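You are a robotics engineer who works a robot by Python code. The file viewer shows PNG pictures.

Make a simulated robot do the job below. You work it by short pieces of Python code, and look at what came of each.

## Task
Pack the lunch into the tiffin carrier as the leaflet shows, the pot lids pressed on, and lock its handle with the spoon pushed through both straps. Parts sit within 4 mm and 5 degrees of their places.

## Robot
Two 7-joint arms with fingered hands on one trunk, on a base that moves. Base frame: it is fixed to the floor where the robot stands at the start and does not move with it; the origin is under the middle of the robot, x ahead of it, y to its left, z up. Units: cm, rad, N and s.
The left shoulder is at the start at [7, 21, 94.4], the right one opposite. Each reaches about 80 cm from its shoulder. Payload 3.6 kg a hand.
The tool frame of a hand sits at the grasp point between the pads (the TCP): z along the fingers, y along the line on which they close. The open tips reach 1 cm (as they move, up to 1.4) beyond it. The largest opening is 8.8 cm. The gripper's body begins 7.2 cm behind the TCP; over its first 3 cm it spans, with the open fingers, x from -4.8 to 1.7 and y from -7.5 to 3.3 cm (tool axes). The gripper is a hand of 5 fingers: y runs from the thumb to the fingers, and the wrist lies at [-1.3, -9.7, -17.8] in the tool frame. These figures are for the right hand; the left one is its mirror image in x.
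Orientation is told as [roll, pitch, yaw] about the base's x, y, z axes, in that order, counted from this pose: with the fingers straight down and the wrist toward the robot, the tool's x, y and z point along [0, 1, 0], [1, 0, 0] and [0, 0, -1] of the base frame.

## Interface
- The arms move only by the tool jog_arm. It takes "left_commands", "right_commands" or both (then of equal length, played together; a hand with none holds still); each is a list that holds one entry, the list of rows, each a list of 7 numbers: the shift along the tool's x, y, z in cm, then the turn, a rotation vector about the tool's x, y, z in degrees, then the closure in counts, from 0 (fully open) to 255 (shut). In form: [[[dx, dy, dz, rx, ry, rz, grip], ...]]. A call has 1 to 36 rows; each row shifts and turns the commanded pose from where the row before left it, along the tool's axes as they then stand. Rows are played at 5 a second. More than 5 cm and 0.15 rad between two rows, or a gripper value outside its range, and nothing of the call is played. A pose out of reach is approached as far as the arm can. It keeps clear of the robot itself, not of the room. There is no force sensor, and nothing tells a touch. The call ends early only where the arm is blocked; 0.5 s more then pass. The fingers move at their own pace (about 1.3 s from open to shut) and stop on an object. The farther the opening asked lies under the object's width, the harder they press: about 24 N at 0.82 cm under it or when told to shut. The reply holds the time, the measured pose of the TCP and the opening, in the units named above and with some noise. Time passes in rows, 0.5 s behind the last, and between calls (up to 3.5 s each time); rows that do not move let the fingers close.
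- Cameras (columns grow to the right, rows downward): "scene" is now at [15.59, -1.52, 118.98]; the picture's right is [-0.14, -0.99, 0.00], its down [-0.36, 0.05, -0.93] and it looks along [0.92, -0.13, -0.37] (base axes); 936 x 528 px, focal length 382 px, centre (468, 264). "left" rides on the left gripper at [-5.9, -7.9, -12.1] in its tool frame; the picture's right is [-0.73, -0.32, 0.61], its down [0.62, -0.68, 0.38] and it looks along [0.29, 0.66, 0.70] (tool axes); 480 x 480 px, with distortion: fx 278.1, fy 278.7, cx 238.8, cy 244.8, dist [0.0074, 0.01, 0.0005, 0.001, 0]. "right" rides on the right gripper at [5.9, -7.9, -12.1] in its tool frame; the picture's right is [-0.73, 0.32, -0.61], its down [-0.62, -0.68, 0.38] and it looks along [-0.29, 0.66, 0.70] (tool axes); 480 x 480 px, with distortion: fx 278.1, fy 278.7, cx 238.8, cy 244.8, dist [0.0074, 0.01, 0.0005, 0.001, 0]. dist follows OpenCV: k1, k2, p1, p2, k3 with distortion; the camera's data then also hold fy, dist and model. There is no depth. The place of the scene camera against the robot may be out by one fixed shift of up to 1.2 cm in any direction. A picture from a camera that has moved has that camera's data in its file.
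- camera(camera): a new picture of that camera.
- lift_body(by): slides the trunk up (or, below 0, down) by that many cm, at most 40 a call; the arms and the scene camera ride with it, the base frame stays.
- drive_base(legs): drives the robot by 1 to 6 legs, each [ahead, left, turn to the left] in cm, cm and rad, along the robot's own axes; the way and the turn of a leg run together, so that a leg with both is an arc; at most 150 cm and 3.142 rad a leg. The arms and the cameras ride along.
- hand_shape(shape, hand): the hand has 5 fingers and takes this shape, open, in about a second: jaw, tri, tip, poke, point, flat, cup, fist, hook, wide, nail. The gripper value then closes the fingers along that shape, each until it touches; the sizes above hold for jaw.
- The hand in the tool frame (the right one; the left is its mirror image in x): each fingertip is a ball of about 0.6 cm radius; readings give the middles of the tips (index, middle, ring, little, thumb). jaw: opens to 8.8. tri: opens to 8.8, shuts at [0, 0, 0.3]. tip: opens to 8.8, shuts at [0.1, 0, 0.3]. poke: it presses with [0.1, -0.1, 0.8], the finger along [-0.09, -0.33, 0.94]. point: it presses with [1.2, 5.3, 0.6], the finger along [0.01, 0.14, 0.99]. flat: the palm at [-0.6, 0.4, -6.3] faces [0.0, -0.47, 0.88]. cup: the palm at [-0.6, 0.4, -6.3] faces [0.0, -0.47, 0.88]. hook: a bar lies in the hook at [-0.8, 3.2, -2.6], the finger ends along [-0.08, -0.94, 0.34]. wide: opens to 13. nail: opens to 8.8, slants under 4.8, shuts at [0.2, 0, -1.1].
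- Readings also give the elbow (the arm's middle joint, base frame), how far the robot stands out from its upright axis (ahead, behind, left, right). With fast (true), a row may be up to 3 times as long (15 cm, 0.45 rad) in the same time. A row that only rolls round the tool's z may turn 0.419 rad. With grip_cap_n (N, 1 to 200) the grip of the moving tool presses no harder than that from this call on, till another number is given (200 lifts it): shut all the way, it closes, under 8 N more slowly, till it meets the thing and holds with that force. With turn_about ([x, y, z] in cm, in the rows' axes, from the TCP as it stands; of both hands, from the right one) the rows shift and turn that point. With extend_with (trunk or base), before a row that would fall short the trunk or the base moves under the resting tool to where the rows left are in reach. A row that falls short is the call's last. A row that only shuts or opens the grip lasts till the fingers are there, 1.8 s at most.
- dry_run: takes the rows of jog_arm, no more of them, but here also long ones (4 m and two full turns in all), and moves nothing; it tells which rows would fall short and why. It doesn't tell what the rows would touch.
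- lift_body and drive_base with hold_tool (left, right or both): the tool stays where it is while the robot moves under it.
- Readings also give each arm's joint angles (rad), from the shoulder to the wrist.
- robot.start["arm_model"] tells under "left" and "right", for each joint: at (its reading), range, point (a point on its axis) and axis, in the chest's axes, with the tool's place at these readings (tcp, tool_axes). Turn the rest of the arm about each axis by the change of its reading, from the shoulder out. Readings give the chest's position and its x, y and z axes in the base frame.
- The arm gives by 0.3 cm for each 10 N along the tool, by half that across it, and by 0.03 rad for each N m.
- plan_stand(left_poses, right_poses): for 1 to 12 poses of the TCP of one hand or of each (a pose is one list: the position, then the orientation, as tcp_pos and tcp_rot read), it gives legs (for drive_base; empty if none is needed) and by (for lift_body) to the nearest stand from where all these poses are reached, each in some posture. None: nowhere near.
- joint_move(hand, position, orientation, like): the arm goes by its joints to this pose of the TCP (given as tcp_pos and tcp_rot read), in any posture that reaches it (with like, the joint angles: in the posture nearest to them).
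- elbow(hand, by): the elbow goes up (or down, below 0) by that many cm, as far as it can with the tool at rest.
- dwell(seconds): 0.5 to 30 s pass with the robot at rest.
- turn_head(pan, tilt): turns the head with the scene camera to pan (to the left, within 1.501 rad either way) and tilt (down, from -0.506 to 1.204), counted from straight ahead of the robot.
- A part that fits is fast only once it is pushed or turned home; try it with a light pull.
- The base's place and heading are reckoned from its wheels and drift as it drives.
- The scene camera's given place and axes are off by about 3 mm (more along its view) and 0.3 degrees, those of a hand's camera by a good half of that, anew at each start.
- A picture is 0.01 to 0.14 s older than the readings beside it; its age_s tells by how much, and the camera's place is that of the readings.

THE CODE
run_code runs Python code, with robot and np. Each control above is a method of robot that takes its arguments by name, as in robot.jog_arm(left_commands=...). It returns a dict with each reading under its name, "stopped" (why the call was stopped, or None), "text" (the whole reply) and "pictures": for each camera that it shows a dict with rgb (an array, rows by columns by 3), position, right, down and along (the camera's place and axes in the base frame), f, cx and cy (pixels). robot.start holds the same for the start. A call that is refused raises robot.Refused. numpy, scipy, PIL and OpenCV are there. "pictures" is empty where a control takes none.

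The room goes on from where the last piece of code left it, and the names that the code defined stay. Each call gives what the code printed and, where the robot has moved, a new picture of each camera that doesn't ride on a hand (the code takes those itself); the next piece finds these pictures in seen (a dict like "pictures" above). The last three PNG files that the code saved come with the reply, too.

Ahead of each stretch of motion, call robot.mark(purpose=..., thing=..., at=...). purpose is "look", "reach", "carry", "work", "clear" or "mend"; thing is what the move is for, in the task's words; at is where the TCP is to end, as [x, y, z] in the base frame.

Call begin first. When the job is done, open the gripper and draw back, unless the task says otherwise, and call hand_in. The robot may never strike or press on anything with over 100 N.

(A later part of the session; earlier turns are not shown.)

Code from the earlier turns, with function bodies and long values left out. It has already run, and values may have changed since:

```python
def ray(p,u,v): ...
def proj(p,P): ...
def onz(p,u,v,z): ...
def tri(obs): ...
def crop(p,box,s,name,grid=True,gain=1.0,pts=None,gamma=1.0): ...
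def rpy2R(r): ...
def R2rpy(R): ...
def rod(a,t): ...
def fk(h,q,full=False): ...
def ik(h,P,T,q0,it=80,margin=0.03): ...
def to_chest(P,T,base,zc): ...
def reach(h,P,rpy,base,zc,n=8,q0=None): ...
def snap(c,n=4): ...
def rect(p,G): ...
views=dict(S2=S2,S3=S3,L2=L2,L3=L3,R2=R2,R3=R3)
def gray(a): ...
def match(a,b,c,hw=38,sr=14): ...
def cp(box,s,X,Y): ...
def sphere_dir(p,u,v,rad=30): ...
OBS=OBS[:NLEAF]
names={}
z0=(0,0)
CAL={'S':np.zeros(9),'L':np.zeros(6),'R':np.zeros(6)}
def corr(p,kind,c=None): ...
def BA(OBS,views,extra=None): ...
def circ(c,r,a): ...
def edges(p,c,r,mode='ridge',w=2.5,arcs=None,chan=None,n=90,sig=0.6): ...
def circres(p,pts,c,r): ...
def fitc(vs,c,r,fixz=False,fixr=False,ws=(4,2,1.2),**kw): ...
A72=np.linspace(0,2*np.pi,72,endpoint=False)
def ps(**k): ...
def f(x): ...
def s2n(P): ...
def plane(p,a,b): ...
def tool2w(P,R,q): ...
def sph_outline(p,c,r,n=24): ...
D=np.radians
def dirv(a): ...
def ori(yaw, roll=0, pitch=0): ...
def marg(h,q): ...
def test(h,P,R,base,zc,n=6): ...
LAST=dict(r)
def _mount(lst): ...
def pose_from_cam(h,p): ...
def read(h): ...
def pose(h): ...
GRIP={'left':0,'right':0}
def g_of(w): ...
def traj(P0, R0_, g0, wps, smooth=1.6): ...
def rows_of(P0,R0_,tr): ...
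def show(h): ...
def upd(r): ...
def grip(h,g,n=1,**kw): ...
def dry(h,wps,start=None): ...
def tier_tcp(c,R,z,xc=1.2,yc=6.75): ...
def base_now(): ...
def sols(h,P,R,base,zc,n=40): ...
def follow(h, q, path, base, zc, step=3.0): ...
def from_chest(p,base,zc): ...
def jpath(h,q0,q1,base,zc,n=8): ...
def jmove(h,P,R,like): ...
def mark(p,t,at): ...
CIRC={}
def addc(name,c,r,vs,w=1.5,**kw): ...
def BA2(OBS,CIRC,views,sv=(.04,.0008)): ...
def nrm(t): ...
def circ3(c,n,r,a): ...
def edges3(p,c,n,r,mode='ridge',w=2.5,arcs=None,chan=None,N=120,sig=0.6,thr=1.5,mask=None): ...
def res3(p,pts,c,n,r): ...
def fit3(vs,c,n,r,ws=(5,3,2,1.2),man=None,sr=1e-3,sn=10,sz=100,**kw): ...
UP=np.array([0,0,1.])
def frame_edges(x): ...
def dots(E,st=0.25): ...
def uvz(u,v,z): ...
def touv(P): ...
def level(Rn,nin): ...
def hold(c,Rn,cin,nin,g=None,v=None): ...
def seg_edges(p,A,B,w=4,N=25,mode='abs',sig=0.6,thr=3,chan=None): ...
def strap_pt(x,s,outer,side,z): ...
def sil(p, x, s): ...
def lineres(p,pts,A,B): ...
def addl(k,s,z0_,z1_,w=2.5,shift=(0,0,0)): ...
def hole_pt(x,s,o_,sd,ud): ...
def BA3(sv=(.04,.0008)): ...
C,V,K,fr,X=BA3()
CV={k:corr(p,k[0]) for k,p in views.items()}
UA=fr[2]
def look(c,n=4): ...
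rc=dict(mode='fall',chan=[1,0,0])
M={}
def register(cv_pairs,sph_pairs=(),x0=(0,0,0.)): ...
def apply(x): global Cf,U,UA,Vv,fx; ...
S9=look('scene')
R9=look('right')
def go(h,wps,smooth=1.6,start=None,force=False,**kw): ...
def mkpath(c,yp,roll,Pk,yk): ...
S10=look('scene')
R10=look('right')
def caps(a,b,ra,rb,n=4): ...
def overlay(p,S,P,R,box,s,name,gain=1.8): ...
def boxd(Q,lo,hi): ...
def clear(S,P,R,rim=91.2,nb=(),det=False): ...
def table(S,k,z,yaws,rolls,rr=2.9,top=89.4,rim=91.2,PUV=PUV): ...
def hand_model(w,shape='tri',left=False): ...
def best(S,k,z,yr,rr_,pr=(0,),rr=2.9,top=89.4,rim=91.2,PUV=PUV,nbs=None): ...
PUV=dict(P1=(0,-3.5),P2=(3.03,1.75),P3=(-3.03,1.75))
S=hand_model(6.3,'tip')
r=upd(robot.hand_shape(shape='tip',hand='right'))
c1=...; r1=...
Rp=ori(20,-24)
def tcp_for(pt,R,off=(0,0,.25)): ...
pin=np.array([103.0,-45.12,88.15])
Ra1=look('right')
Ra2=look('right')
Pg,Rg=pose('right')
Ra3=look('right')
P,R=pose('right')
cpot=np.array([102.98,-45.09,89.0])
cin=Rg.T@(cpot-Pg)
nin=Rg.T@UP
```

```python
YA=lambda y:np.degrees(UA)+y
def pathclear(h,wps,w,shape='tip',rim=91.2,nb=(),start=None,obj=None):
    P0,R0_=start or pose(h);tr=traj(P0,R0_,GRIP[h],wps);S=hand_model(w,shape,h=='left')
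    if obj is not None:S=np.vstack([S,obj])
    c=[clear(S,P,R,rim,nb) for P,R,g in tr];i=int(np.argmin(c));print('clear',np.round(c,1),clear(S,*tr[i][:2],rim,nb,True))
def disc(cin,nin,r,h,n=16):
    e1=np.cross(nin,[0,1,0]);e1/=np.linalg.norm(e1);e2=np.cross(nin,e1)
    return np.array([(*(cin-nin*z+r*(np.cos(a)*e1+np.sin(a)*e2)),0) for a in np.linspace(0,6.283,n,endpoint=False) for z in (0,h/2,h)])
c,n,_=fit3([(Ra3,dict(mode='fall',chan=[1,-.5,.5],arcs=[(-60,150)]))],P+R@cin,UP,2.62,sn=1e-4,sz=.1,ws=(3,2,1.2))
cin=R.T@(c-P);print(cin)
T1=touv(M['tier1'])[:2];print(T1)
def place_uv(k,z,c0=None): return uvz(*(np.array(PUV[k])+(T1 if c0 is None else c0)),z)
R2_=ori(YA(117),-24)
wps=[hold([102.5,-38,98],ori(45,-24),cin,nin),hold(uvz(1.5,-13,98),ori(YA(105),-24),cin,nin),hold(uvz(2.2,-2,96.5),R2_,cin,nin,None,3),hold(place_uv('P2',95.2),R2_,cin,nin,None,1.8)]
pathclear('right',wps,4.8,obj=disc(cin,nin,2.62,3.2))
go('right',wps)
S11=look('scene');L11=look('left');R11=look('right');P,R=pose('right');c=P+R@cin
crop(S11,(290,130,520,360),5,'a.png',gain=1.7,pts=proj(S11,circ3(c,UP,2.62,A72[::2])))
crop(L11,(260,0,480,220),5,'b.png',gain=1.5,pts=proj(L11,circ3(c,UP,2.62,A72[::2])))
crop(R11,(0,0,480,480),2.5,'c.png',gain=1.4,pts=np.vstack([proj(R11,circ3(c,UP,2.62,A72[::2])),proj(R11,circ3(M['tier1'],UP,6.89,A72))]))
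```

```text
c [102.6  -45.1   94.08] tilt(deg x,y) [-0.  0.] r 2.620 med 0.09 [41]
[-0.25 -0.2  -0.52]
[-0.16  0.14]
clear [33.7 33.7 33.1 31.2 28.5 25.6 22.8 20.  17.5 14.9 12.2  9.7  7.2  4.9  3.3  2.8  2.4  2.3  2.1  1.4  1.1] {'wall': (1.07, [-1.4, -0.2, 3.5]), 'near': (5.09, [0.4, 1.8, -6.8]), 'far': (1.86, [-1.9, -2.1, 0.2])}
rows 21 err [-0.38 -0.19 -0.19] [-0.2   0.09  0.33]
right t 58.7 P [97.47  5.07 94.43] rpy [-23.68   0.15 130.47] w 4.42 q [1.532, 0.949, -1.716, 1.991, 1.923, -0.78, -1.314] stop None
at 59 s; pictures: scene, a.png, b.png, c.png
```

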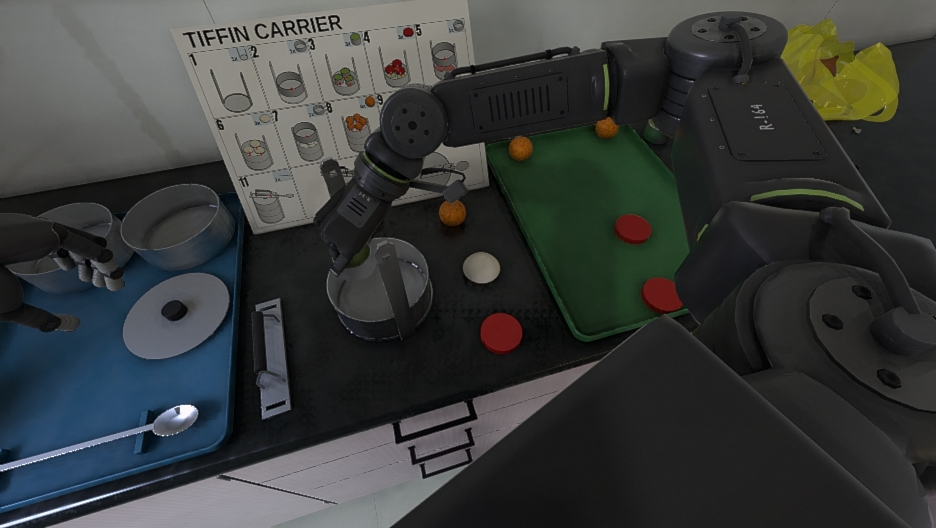

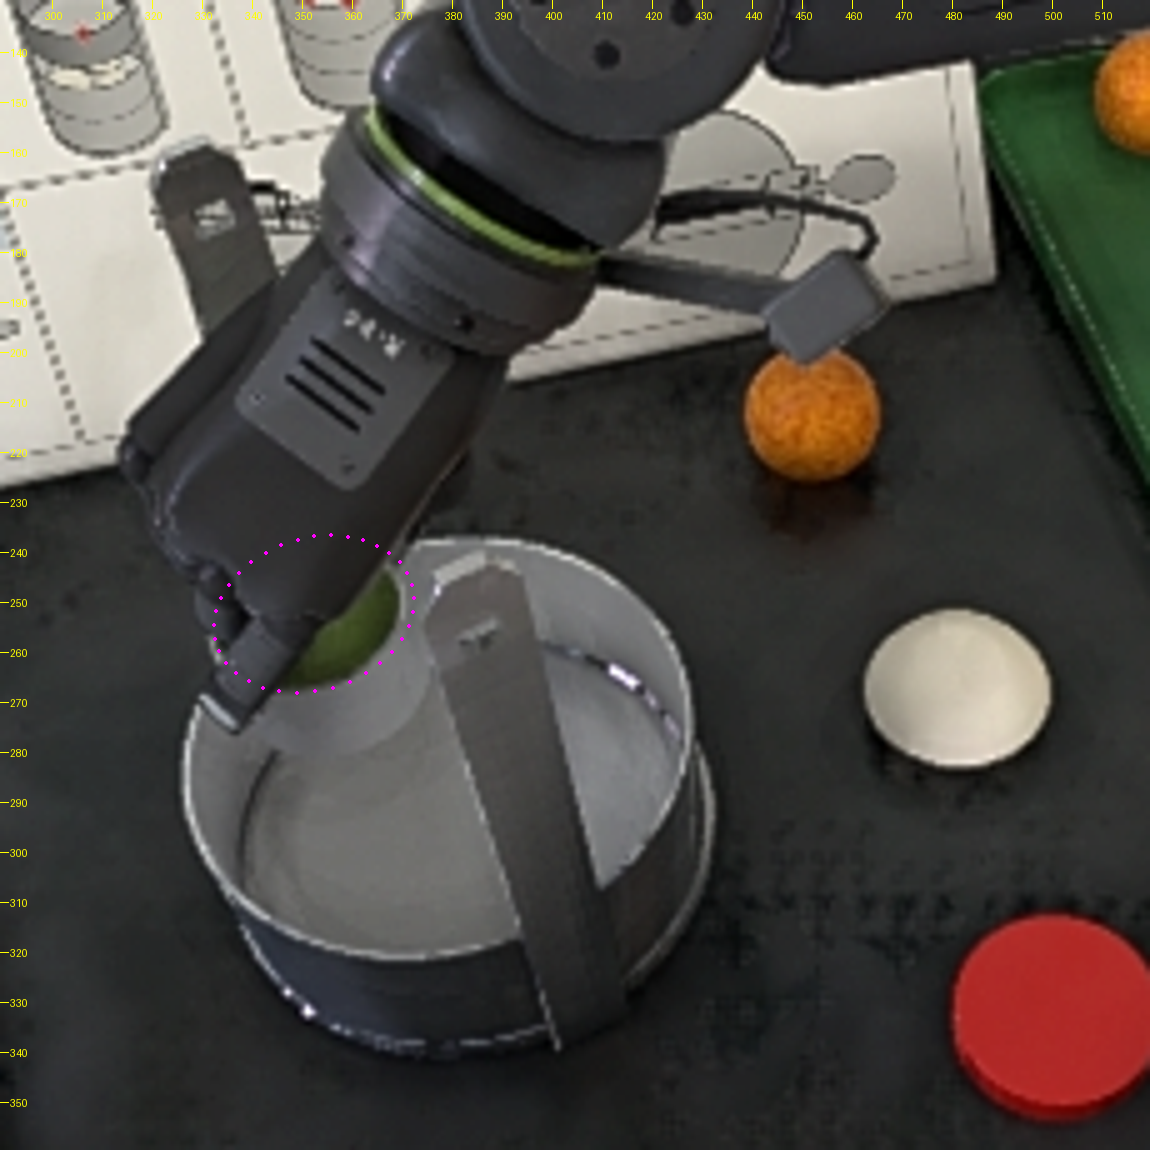

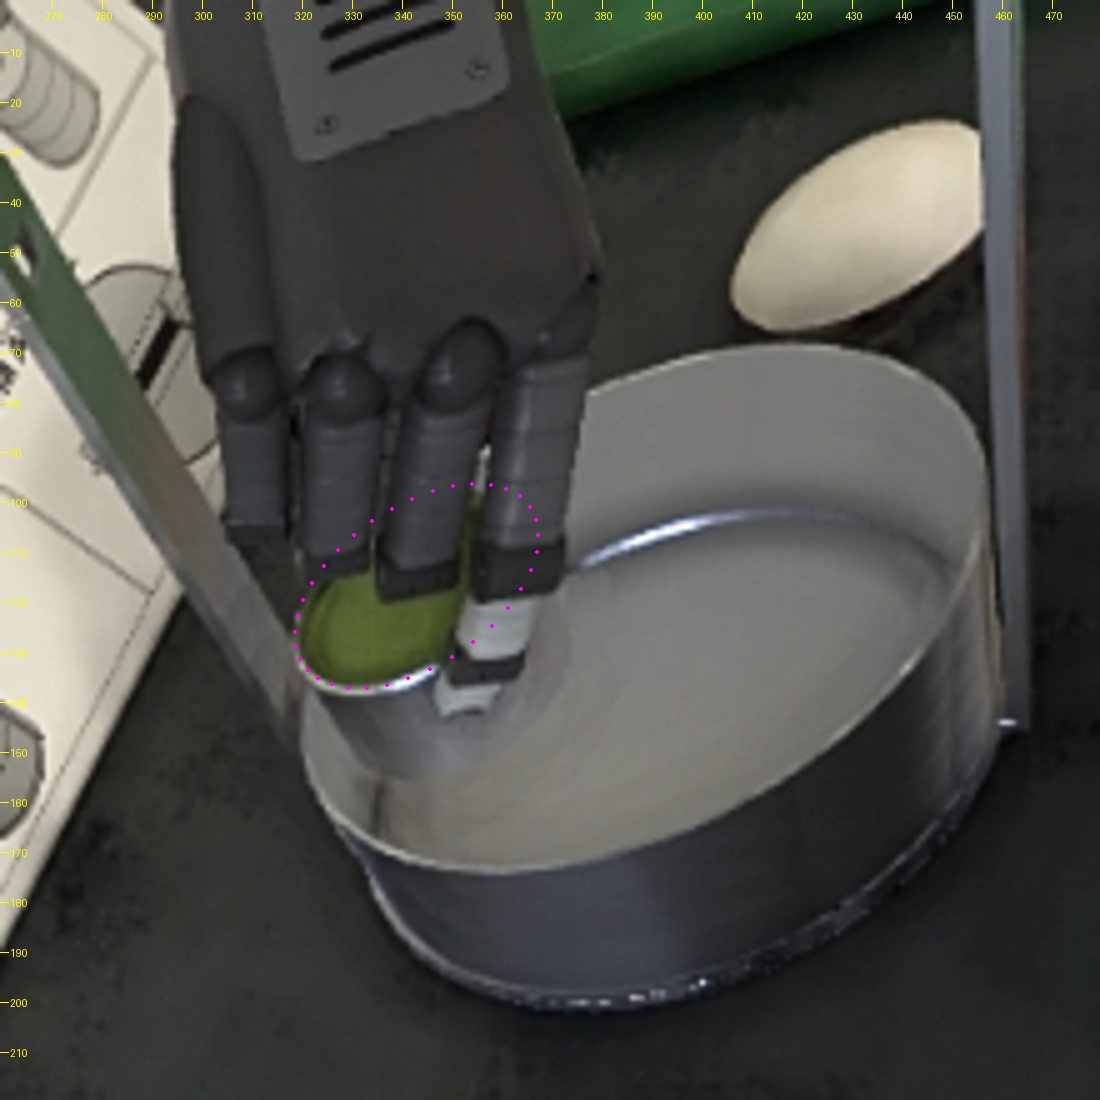

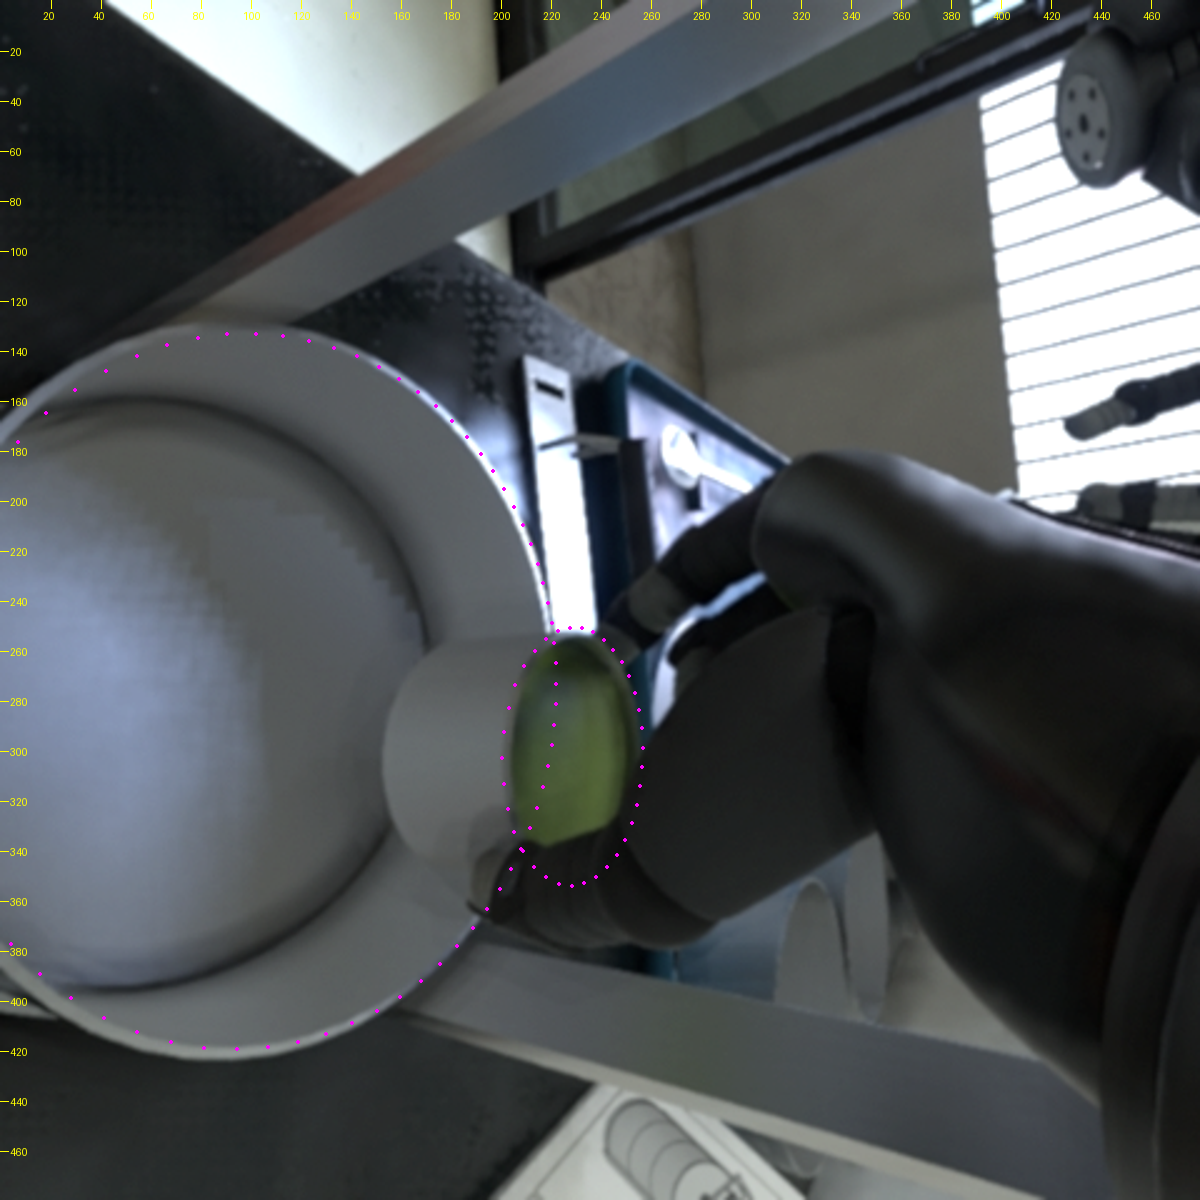

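```python
SH=np.array([0.05,-0.07,0])
def addview(k,p):
    q=dict(p['raw']);q['position']=q['position']-SH;views[k]=q;CV[k]=corr(q,k[0])
for k,p in dict(S9=S9,R9=R9,S10=S10,R10=R10,S11=S11,L11=L11,R11=R11).items():addview(k,p)
def addc3(name,c,r,vs,n=UP,**kw):
    e=CIRC.setdefault(name,dict(x=np.r_[c,r],obs={}))
    for v in vs:
        k,o_=(v if isinstance(v,tuple) else (v,{}))
        cc,nn,rr=fit3([(CV[k],o_)],c,n,r,sn=.01,ws=(5,3,2),**kw)
        pts=edges3(CV[k],cc,nn,rr,w=1.5,**{**kw,**o_});e['obs'][k]=pts[abs(res3(CV[k],pts,cc,nn,rr))<.6]
addc3('tier1',M['tier1']-SH,6.89,['S9','S10','S11','L11','R11'])
addc3('c1',c1-SH,2.62,['R10','S10','S9'],mode='fall',chan=[1,-.5,.5])
addc3('l2',K['l2'][:3],2.93,['S9','S11'],**rc);addc3('l1',K['l1'][:3],2.9,['S9','S11'],**rc)
addc3('t3',K['t3'][:3],6.89,['S9']);addc3('lid',K['lid'][:3],7.02,['S9'],**rc)
for n_,ks in dict(o1=['S9','R9','S10'],o2=['S9','R9','S10','R10'],o3=['S9','S10'],o4=['S9','S10']).items():
    for k in ks: OBS[names[n_]][k]=sphere_dir(views[k],*proj(CV[k],X[names[n_]])[0],45 if k=='R10' else 28)[0]
OBS[names['hNR']]['R11']=cp(z0,2.5,524,355)
C,V,K,fr,X=BA3()
```

```text
c [95.39  2.83 91.16] tilt(deg x,y) [0.32 0.03] r 6.890 med 0.10 [115]
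c [95.42  2.84 91.35] tilt(deg x,y) [0.28 0.04] r 6.890 med 0.09 [115]
c [95.43  2.84 91.11] tilt(deg x,y) [0.33 0.2 ] r 6.890 med 0.10 [101]
c [95.35  2.73 91.18] tilt(deg x,y) [ 0.35 -0.3 ] r 6.890 med 0.15 [101]
c [95.33  2.54 91.27] tilt(deg x,y) [0.09 0.14] r 6.890 med 0.10 [74]
c [102.91 -45.    89.13] tilt(deg x,y) [ 0.55 -0.01] r 2.620 med 0.10 [120]
c [102.23 -44.31  89.8 ] tilt(deg x,y) [-1.05  0.01] r 2.620 med 0.16 [100]
c [101.99 -44.04  89.88] tilt(deg x,y) [-1.18  0.04] r 2.620 med 0.10 [113]
c [ 93.68 -39.51  87.03] tilt(deg x,y) [-0.11  0.12] r 2.930 med 0.10 [120]
c [ 93.78 -39.61  86.91] tilt(deg x,y) [-0.03  0.28] r 2.930 med 0.10 [120]
c [ 83.64 -11.23  86.78] tilt(deg x,y) [0.07 0.03] r 2.900 med 0.07 [107]
c [ 83.65 -11.23  86.8 ] tilt(deg x,y) [0.05 0.03] r 2.900 med 0.08 [115]
c [117.6   30.69  91.21] tilt(deg x,y) [0.14 0.08] r 6.890 med 0.10 [120]
c [102.58  31.65  86.16] tilt(deg x,y) [-0.05 -0.13] r 7.020 med 0.09 [120]
{'S': array([ 0.03,  0.18,  0.21, -0.04,  0.06, -0.23, -0.04,  0.03, -0.39]), 'L': array([-0.04, -0.12,  0.08, -0.09,  0.33, -0.06]), 'R': array([ 0.28,  0.03,  0.29, -0.11, -0.02, -0.33])}
rms 0.2451146351746582
S2 [-0.01  0.01  0.02 -0.05  0.01 -0.01]
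S3 [-0.02 -0.01 -0.03  0.03  0.01  0.01]
L2 [ 0.03  0.02  0.01 -0.03  0.02  0.01]
L3 [ 0.02  0.01  0.01 -0.01  0.   -0.  ]
R2 [-0.02 -0.03  0.06  0.02 -0.02  0.04]
R3 [ 0.02  0.01 -0.12 -0.04  0.   -0.03]
L4 [-0.01 -0.01 -0.06  0.01  0.01  0.01]
S4 [ 0.    0.   -0.01  0.01  0.    0.01]
L6 [-0.01 -0.03  0.03  0.01  0.   -0.01]
S6 [ 0.01  0.01 -0.01  0.01  0.    0.02]
S9 [-0.   -0.02 -0.01  0.02 -0.01 -0.  ]
R9 [ 0.01 -0.02  0.01  0.02  0.02 -0.  ]
S10 [ 0.02  0.03  0.06 -0.05 -0.01 -0.03]
R10 [-0.01  0.03 -0.04 -0.01 -0.01 -0.02]
S11 [ 0.   -0.01 -0.    0.02 -0.01  0.  ]
L11 [-0.02 -0.    0.01  0.01 -0.02 -0.01]
R11 [ 0.01  0.    0.08 -0.01  0.01 -0.01]
t1 [103.51  46.93  91.16   6.89] [-0.  0.] [0.07 0.06 0.13 0.02]
t2 [118.65  46.04  91.18   6.85] [0. 0.] [0.09 0.08 0.14 0.02]
t3 [117.8   30.68  91.16   6.89] [0. 0.] [0.07 0.06 0.13 0.01]
lid [102.66  31.56  86.19   7.03] [-0. -0.] [0.06 0.05 0.13 0.01]
ring [95.61  2.6  85.97  7.22] [ 0. -0.] [0.06 0.04 0.14 0.02]
l2 [ 94.01 -39.88  86.8    2.94] [-0.  0.] [0.07 0.08 0.14 0.01]
l1 [ 83.92 -11.5   86.4    2.91] [-0.  0.] [0.04 0.04 0.14 0.01]
held1 [94.48  6.83 94.76  6.88] [-0.16 -0.61] [0.12 0.08 0.16 0.07]
tier1 [95.38  2.7  91.34  6.87] [ 0. -0.] [0.04 0.04 0.14 0.01]
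c1 [103.06 -45.26  88.86   2.67] [-0.  0.] [0.08 0.08 0.16 0.01]
frame [ 95.6    2.59   0.23   7.25   0.39   2.17 106.2  104.24   0.8    0.87] 13.158667647658971 [0.06 0.04 0.   0.03 0.03 0.03 1.   0.13 0.05 0.04]
at 59 s; pictures: none, as the robot has not moved
```

```python
CAL.update(C);CV={k:corr(p,k[0]) for k,p in views.items()}
for n_ in('t2','t3','lid','l1','l2','tier1'):M[n_]=K[n_][:3]+SH
for n_,i in names.items():M[n_]=X[i]+SH
Cf=fr[:2]+SH[:2];UA=fr[2];U=np.array([*dirv(UA),0]);Vv=np.array([*dirv(UA+np.pi/2),0]);fx=[*Cf,*fr[2:],85.4]
T1=touv(M['tier1'])[:2];print(T1)
re=lambda p,k:corr(p,k)
R11,L11,S11,Ra1,Ra2,Ra3,S9=re(R11,'R'),re(L11,'L'),re(S11,'S'),re(Ra1,'R'),re(Ra2,'R'),re(Ra3,'R'),re(S9,'S')
fl=fit3([(R11,dict(arcs=[(-90,-10),(100,200)])),(L11,dict(arcs=[(-100,40)])),(S9,dict(arcs=[(0,110)]))],M['tier1']-[0,0,5.1],UP,6.6,sr=1,sn=1e-3,chan=[-.33,-.33,-.33],ws=(6,3,2))
P,R=pose('right')
c,n,rr=fit3([(R11,dict(mode='fall',chan=[-.5,1,-.5],arcs=[(120,270)])),(L11,dict(mode='fall',chan=[-.5,1,-.5],arcs=[(-10,100)])),(S11,dict(mode='fall',chan=[-.5,1,-.5],arcs=[(150,260)]))],P+R@cin,UP,2.42,sn=1e-4,sr=1,ws=(3,2,1.2))
print(R.T@(c-P),cin,R.T@(K['c1'][:3]+SH-Pg), Rg.T@(K['c1'][:3]+SH-Pg))
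crop(R11,(0,110,280,440),3.5,'c.png',gain=1.4,pts=np.vstack([proj(R11,circ3(c,UP,rr,A72[::2])),proj(R11,circ3(M['tier1'],UP,6.87,A72)),proj(R11,circ3(fl[0],UP,fl[2],A72))]))
```

```text
[-0.19  0.15]
c [95.42  2.59 86.47] tilt(deg x,y) [ 0. -0.] r 6.731 med 0.19 [42, 17, 35]
c [97.64  5.05 95.14] tilt(deg x,y) [-0. -0.] r 2.433 med 0.20 [40, 37, 33]
[-0.39 -0.13 -0.6 ] [-0.25 -0.2  -0.52] [-0.06 -0.38 -0.45] [-0.54  0.02 -0.24]
at 59 s; pictures: c.png
```

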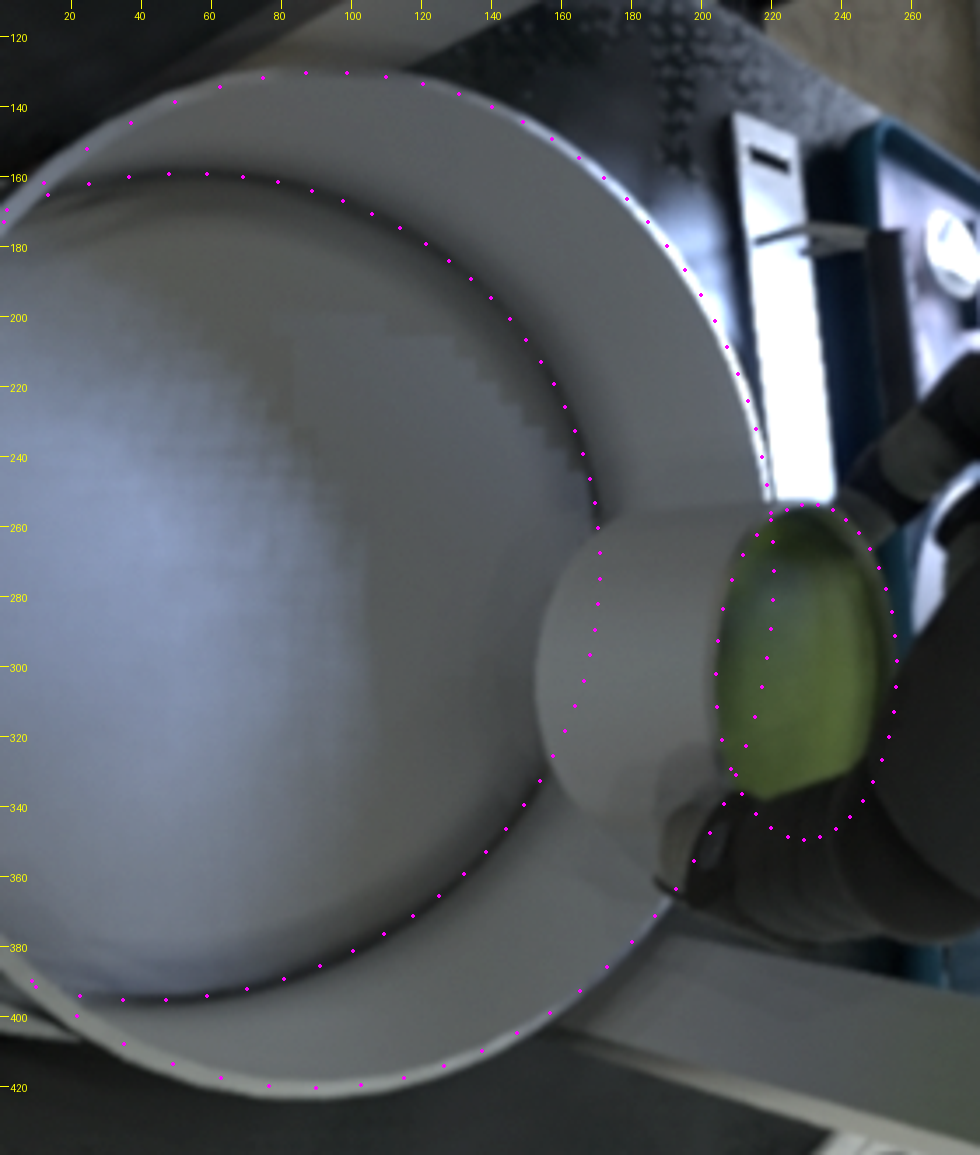

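```python
cin=np.array([-0.37,-0.15,-0.56])
tgt=hold(place_uv('P2',89.35),R2_,cin,nin,None,1.0);print(tgt[0])
go('right',[(tgt[0]+[0,0,3],tgt[1],None,1.5),tgt])
Rb1=look('right');P,R=pose('right');print(touv(P+R@cin)-[*T1,0])
crop(Rb1,(100,200,300,400),4,'a.png',gain=1.6,pts=proj(Rb1,circ3(P+R@cin,UP,2.43,A72[::2])))
Lb1=look('left');crop(Lb1,(260,0,480,220),5,'b.png',gain=1.5,pts=proj(Lb1,circ3(P+R@cin,UP,2.43,A72[::2])))
```

```text
[97.8   5.07 88.69]
rows 7 err [0.09 0.12 0.34] [ 0.3  -0.19 -0.12]
right t 60.5 P [97.89  5.19 89.03] rpy [-24.21  -0.05 130.02] w 4.47 q [1.464, 0.92, -1.791, 1.932, 1.904, -0.674, -1.396] stop None
[ 3.14  1.85 89.7 ]
at 61 s; pictures: scene, a.png, b.png
```

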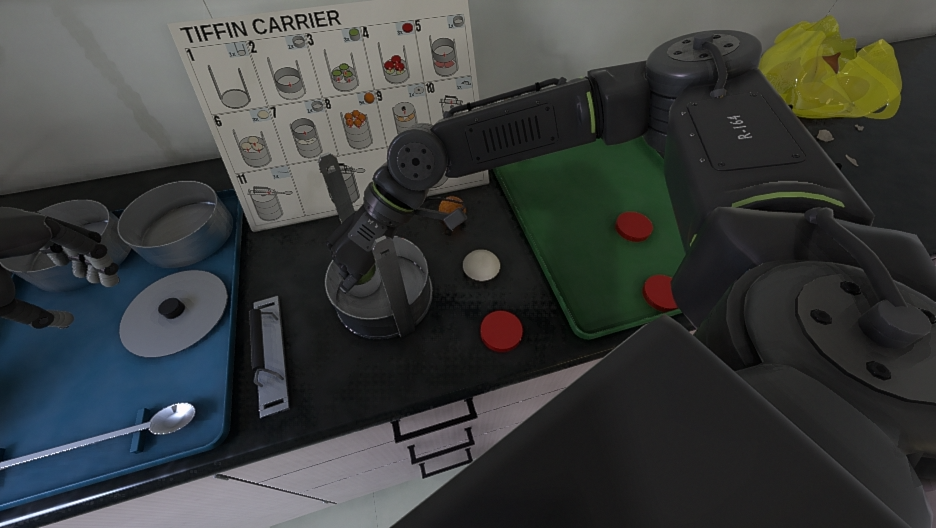

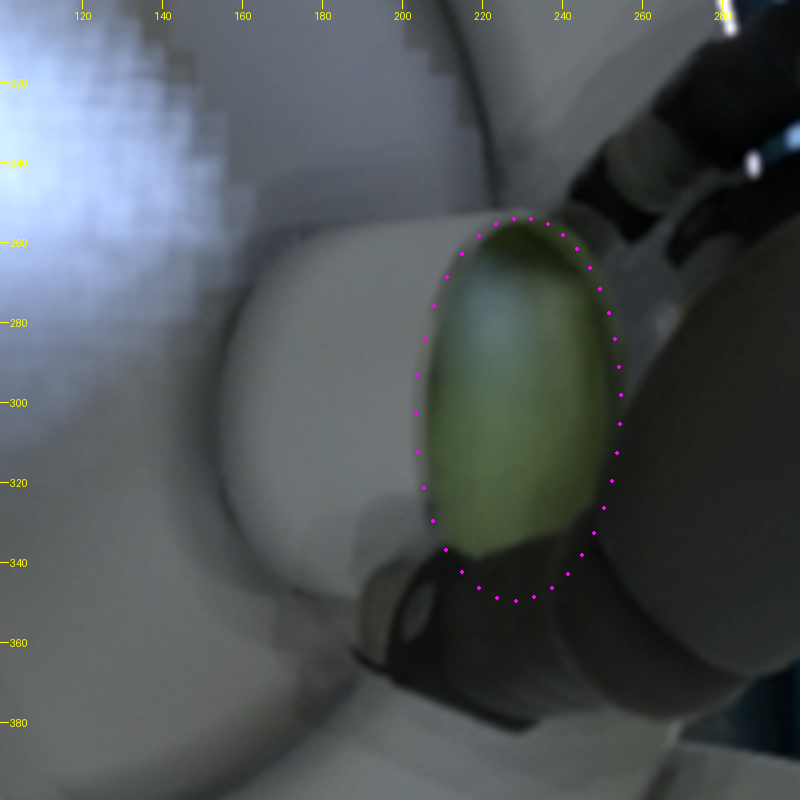

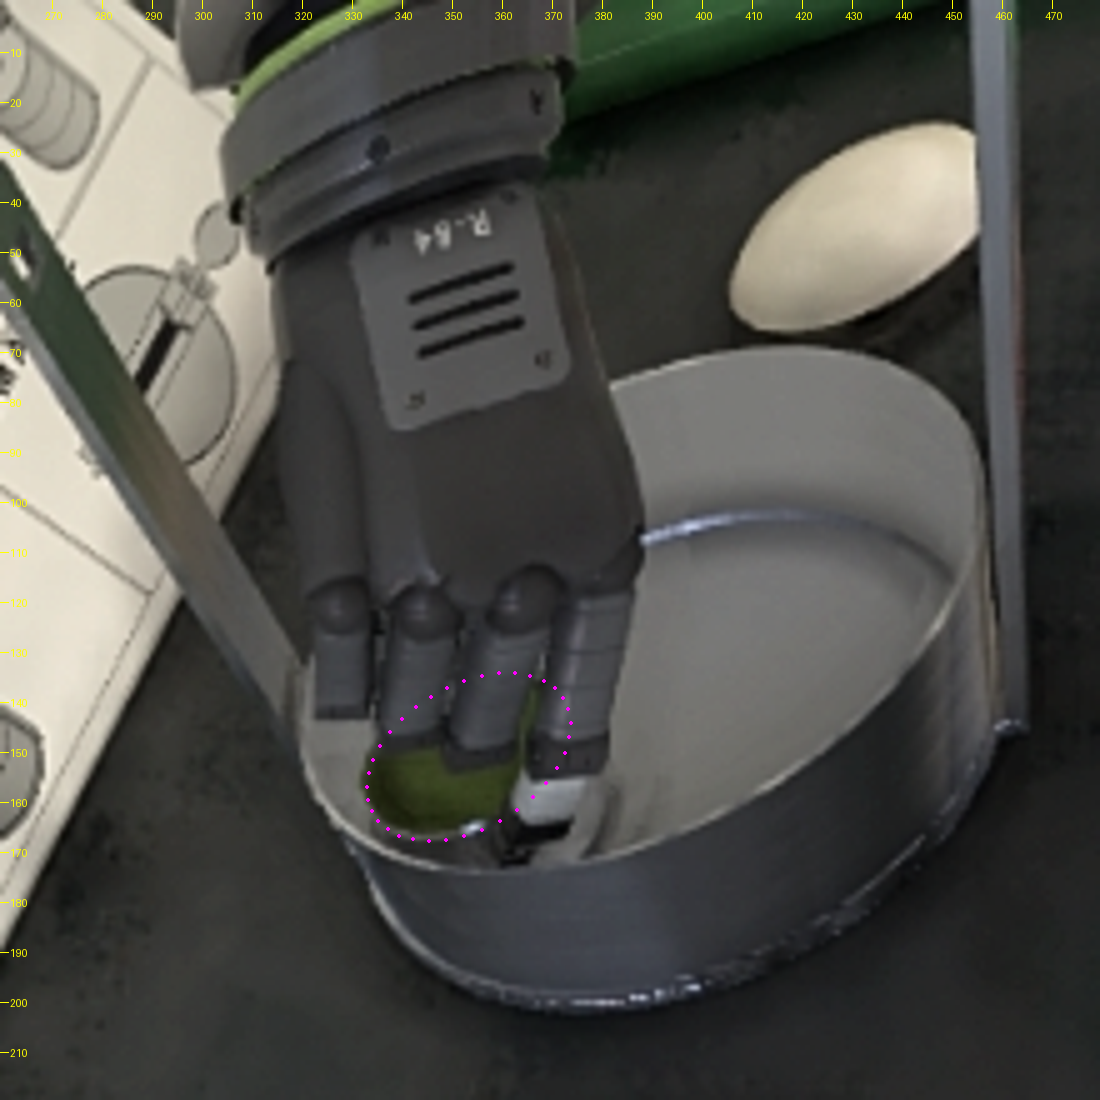

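```python
mark('clear','first chutney pot',uvz(1.5,-13,98))
grip('right',g_of(5.9))
P,R=pose('right')
go('right',[(P+[0,0,4.5],R,None,1.8),(uvz(2.2,-2,96),R,None,3),(uvz(1.5,-13,97.5),ori(YA(105),-20),g_of(7),4)])
S12=look('scene');L12=look('left');R12=look('right')
gm=dict(mode='fall',chan=[-.5,1,-.5])
c,n,rr=fit3([S12,L12],place_uv('P2',89.7),UP,2.43,sn=1e-4,sr=1,ws=(4,3,2,1.2),**gm);print(touv(c)-[*T1,0])
t,n,_=fit3([S12,L12,R12],M['tier1'],UP,6.87,ws=(3,2,1.2));print(touv(t))
crop(S12,(300,200,460,350),6,'a.png',gain=1.7,pts=proj(S12,circ3(c,UP,rr,A72[::2])))
crop(L12,(300,40,480,220),5,'b.png',gain=1.5,pts=proj(L12,circ3(c,UP,rr,A72[::2])))
crop(R12,(0,0,480,480),2.5,'c.png',gain=1.4,pts=proj(R12,circ3(c,UP,rr,A72[::2])))
```

```text
w 5.96 [[0.0, 3.59, 0.32], [-0.75, -0.28, -3.98], [-2.1, -0.6, -4.73], [-2.97, -0.73, -5.33], [0.0, -3.61, 0.14]] None
rows 9 err [ 0.07 -0.26  0.22] [-0.08  0.11  0.23]
right t 64.7 P [100.15 -10.05  97.72] rpy [-19.86   0.02 118.39] w 6.9 q [1.581, 1.36, -1.644, 2.004, 2.093, -1.005, -1.445] stop None
c [98.1   5.   89.79] tilt(deg x,y) [-0. -0.] r 2.425 med 0.16 [120, 109]
[ 3.14  1.7  89.79]
c [95.43  2.59 91.33] tilt(deg x,y) [ 0.2  -0.19] r 6.870 med 0.22 [115, 120, 77]
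[-0.2   0.12 91.33]
at 65 s; pictures: scene, a.png, b.png, c.png
```

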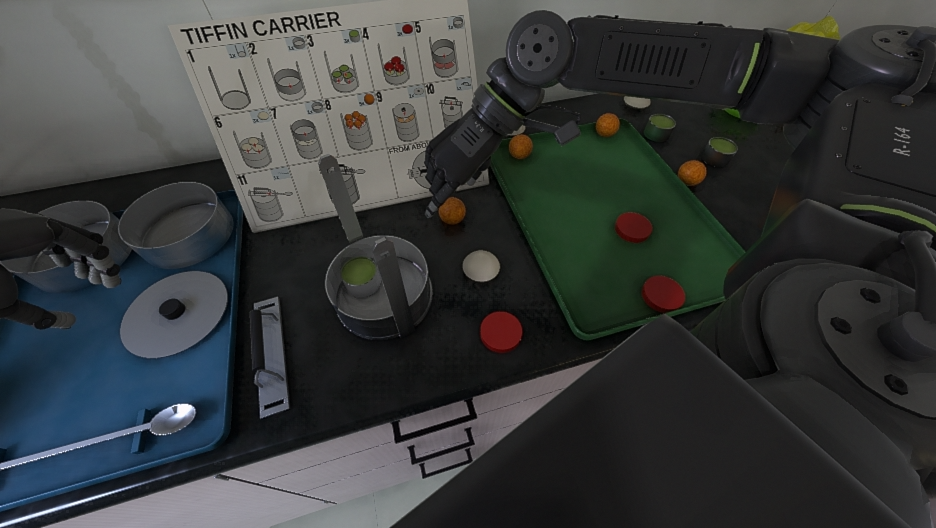

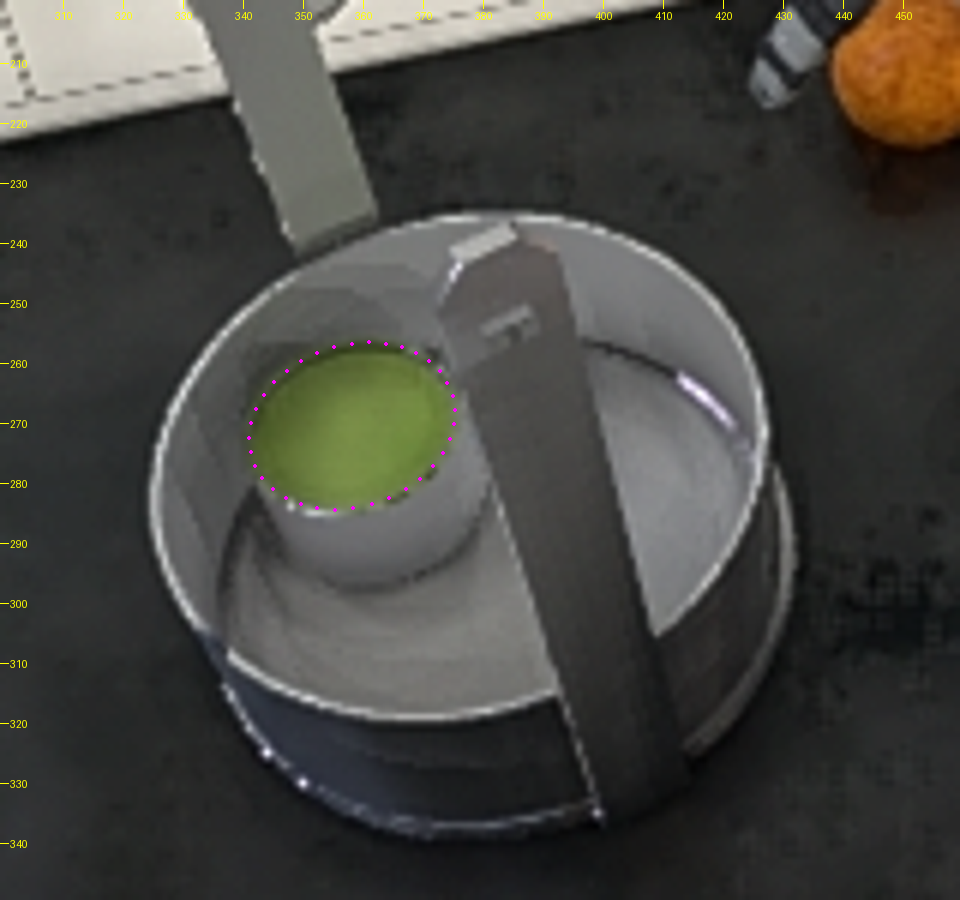

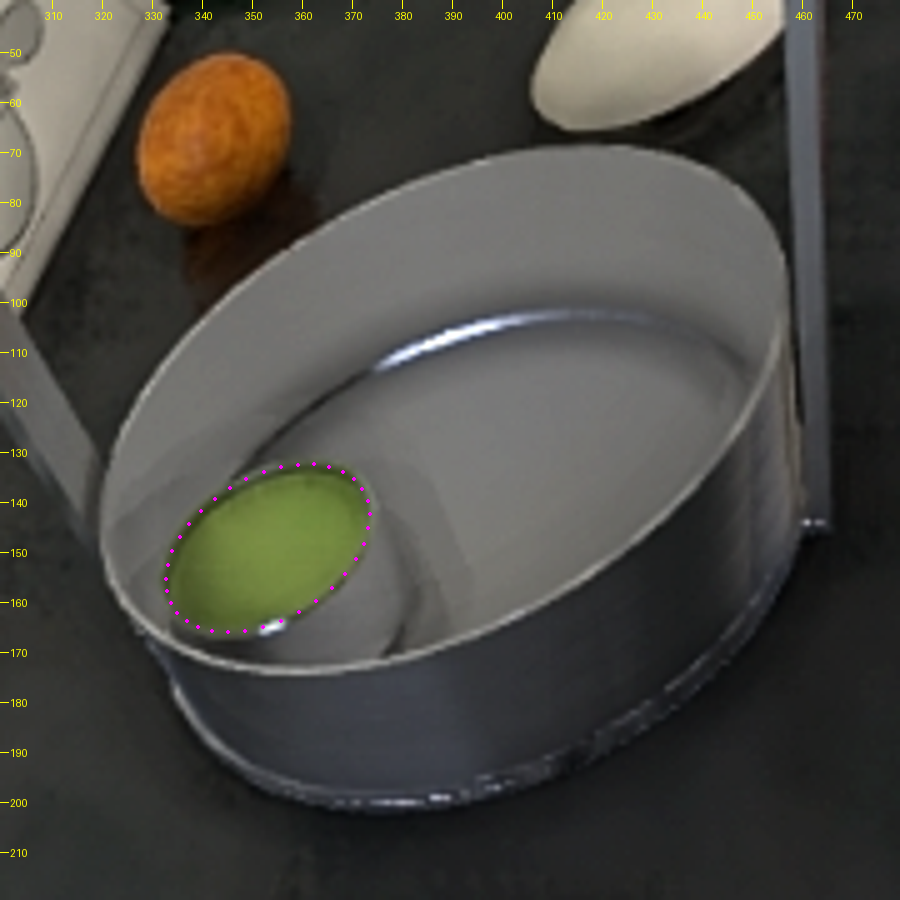

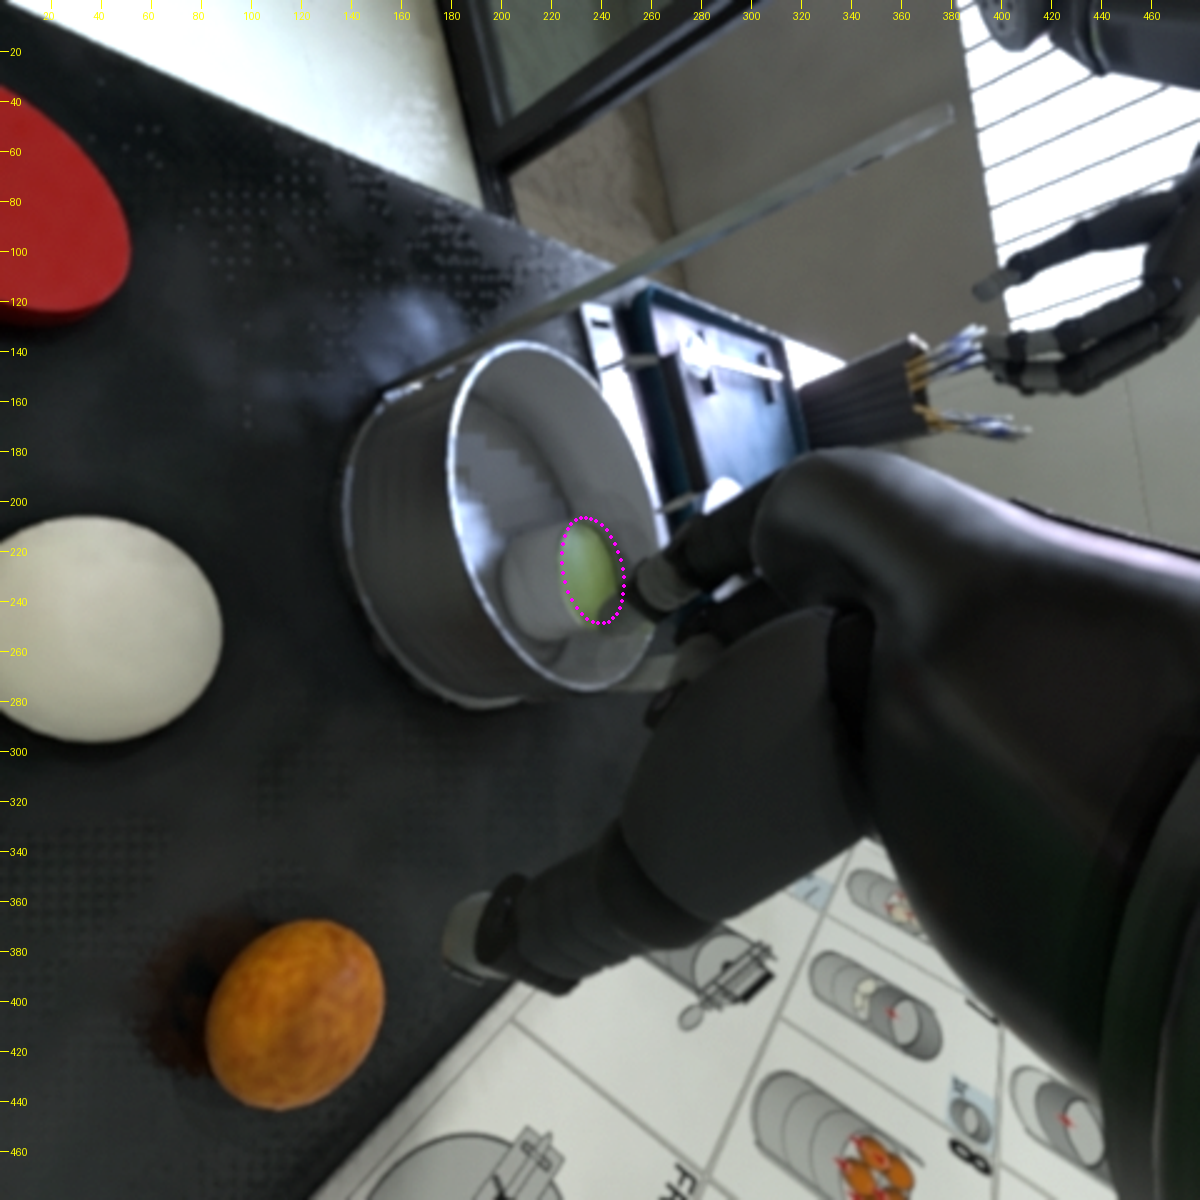

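```python
POT={'P2':c.copy()}
R10=re(R10,'R');S10=re(S10,'S')
c3,_,_=fit3([S12,S9,R10],M['c3'],UP,2.43,sn=1e-4,ws=(3,2,1.2),**gm)
c2,_,_=fit3([S12,S9,CV['S2']],M['c2'],UP,2.43,sn=1e-4,ws=(3,2,1.2),**gm)
def sphere3(ps_,c0,rad=40):
    obs=[];an=[]
    for p in ps_:
        q,a=sphere_dir(p,*proj(p,c0)[0],rad);obs.append((p,*q));an.append(a)
    X_,e=tri(obs);print('sphere',X_,e,[round(float(np.sin(a)*np.linalg.norm(X_-o[0]['position'])),2) for a,o in zip(an,obs)]);return X_
Rp=ori(-30,12)
pin=np.array([c3[0],c3[1],87.8])
mark('reach','second chutney pot',pin)
wps=[([102,-35,99],ori(50,-5),None,4.5),([103.5,-58,98],ori(-15,9),None,4.5),(tcp_for(pin+[0,0,5.5],Rp),Rp,g_of(7.0),3)]
print(dry('right',wps+[(tcp_for(pin,Rp),Rp)]))
go('right',wps)
R13=look('right');S13=look('scene')
c3b,_,_=fit3([R13,S12,S9,R10],c3,UP,2.43,sn=1e-4,ws=(4,3,2,1.2),**gm)
crop(R13,(0,0,480,480),2.5,'c.png',gain=1.4,pts=proj(R13,circ3(c3b,UP,2.43,A72[::2])))
```

```text
c [105.23 -67.61  87.7 ] tilt(deg x,y) [ 0. -0.] r 2.430 med 0.30 [99, 99, 68]
c [115.89 -61.18  87.8 ] tilt(deg x,y) [ 0. -0.] r 2.430 med 0.21 [77, 101, 62]
every row is in reach
right fingertips at the last pose, as now bent (base frame): [[108.8, -69.3, 87.7], [104.2, -68.5, 91.8], [103.2, -69.6, 92.2], [102.5, -70.5, 92.4], [101.7, -65.2, 87.8]]
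rows 23 err [-0.02  0.13 -0.11] [-0.26 -0.14  0.02]
right t 70.8 P [105.18 -67.53  93.43] rpy [ 11.84  -0.26 -29.98] w 6.9 q [1.408, 1.508, -1.82, 0.476, 2.389, -0.824, -0.421] stop None
c [104.96 -67.17  87.94] tilt(deg x,y) [ 0. -0.] r 2.307 med 0.32 [38, 120, 120, 92]
at 71 s; pictures: scene, c.png
```

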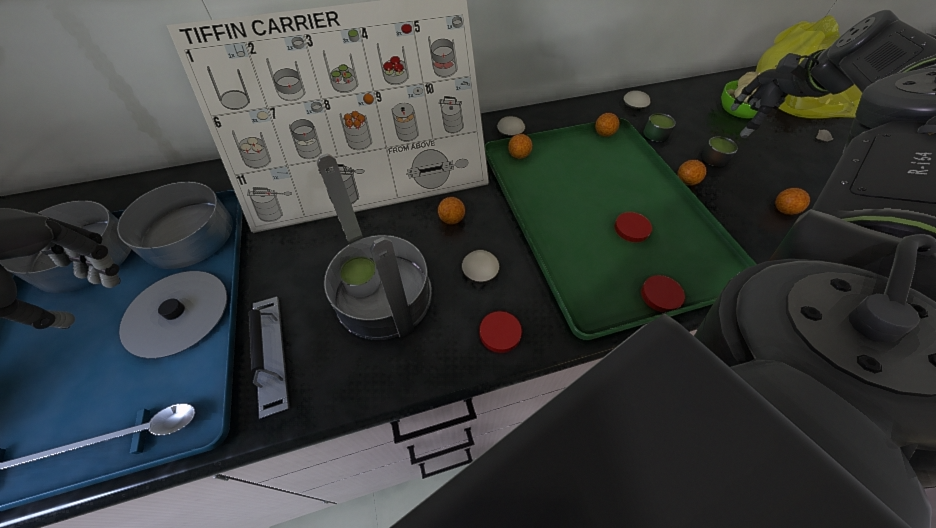

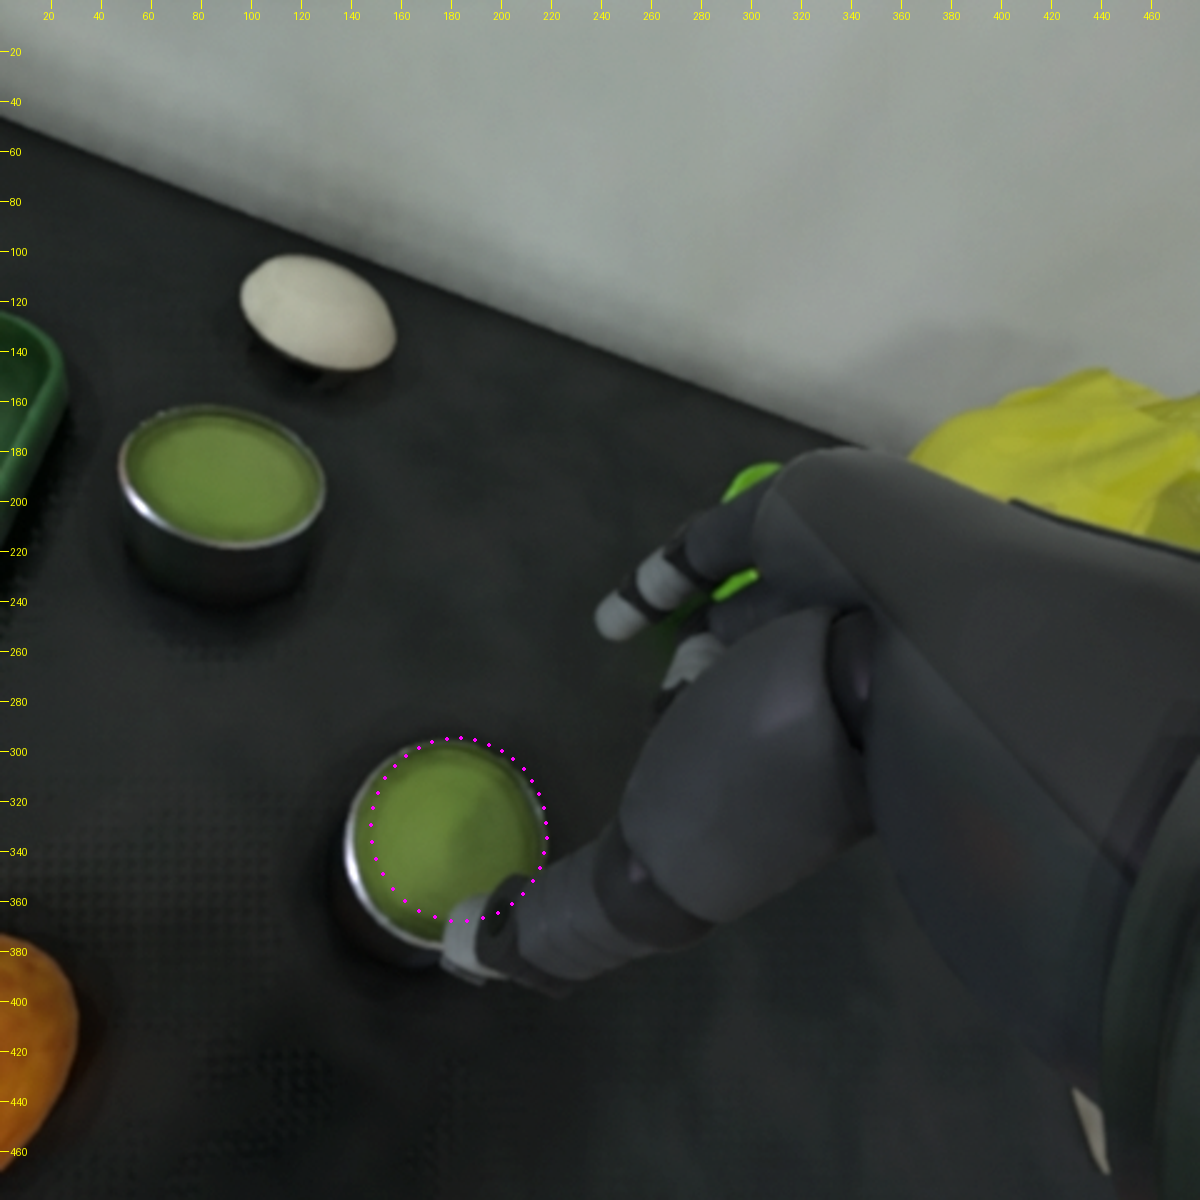

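```python
om=dict(mode='fall',chan=[.5,0,.5])
c3,_,r3=fit3([(R13,dict(arcs=[(-190,110)])),R10],M['c3'],UP,2.64,sn=1e-4,sr=.05,ws=(6,4,2,1.2),**om)
c2,_,r2=fit3([R13,CV['S2'],S9],M['c2'],UP,2.64,sn=1e-4,sr=.05,ws=(6,4,2,1.2),**om)
i3,_,ri=fit3([R13,CV['S2'],S9],M['i3'],UP,2.9,sn=1e-4,sr=.05,ws=(6,4,2,1.2),mode='fall',arcs=[(50,250)])
crop(R13,(20,80,260,400),4,'c.png',gain=1.4,pts=np.vstack([proj(R13,circ3(c,UP,r_,A72[::2])) for c,r_ in((c3,r3),(c2,r2),(i3,ri))]))
```

```text
c [104.5  -65.79  89.06] tilt(deg x,y) [-0.  0.] r 2.608 med 0.20 [21, 120]
c [115.11 -60.31  88.4 ] tilt(deg x,y) [-0.  0.] r 2.669 med 0.18 [120, 78, 110]
c [126.02 -62.51  86.31] tilt(deg x,y) [-0. -0.] r 2.931 med 0.20 [66, 67, 67]
at 71 s; pictures: c.png
```

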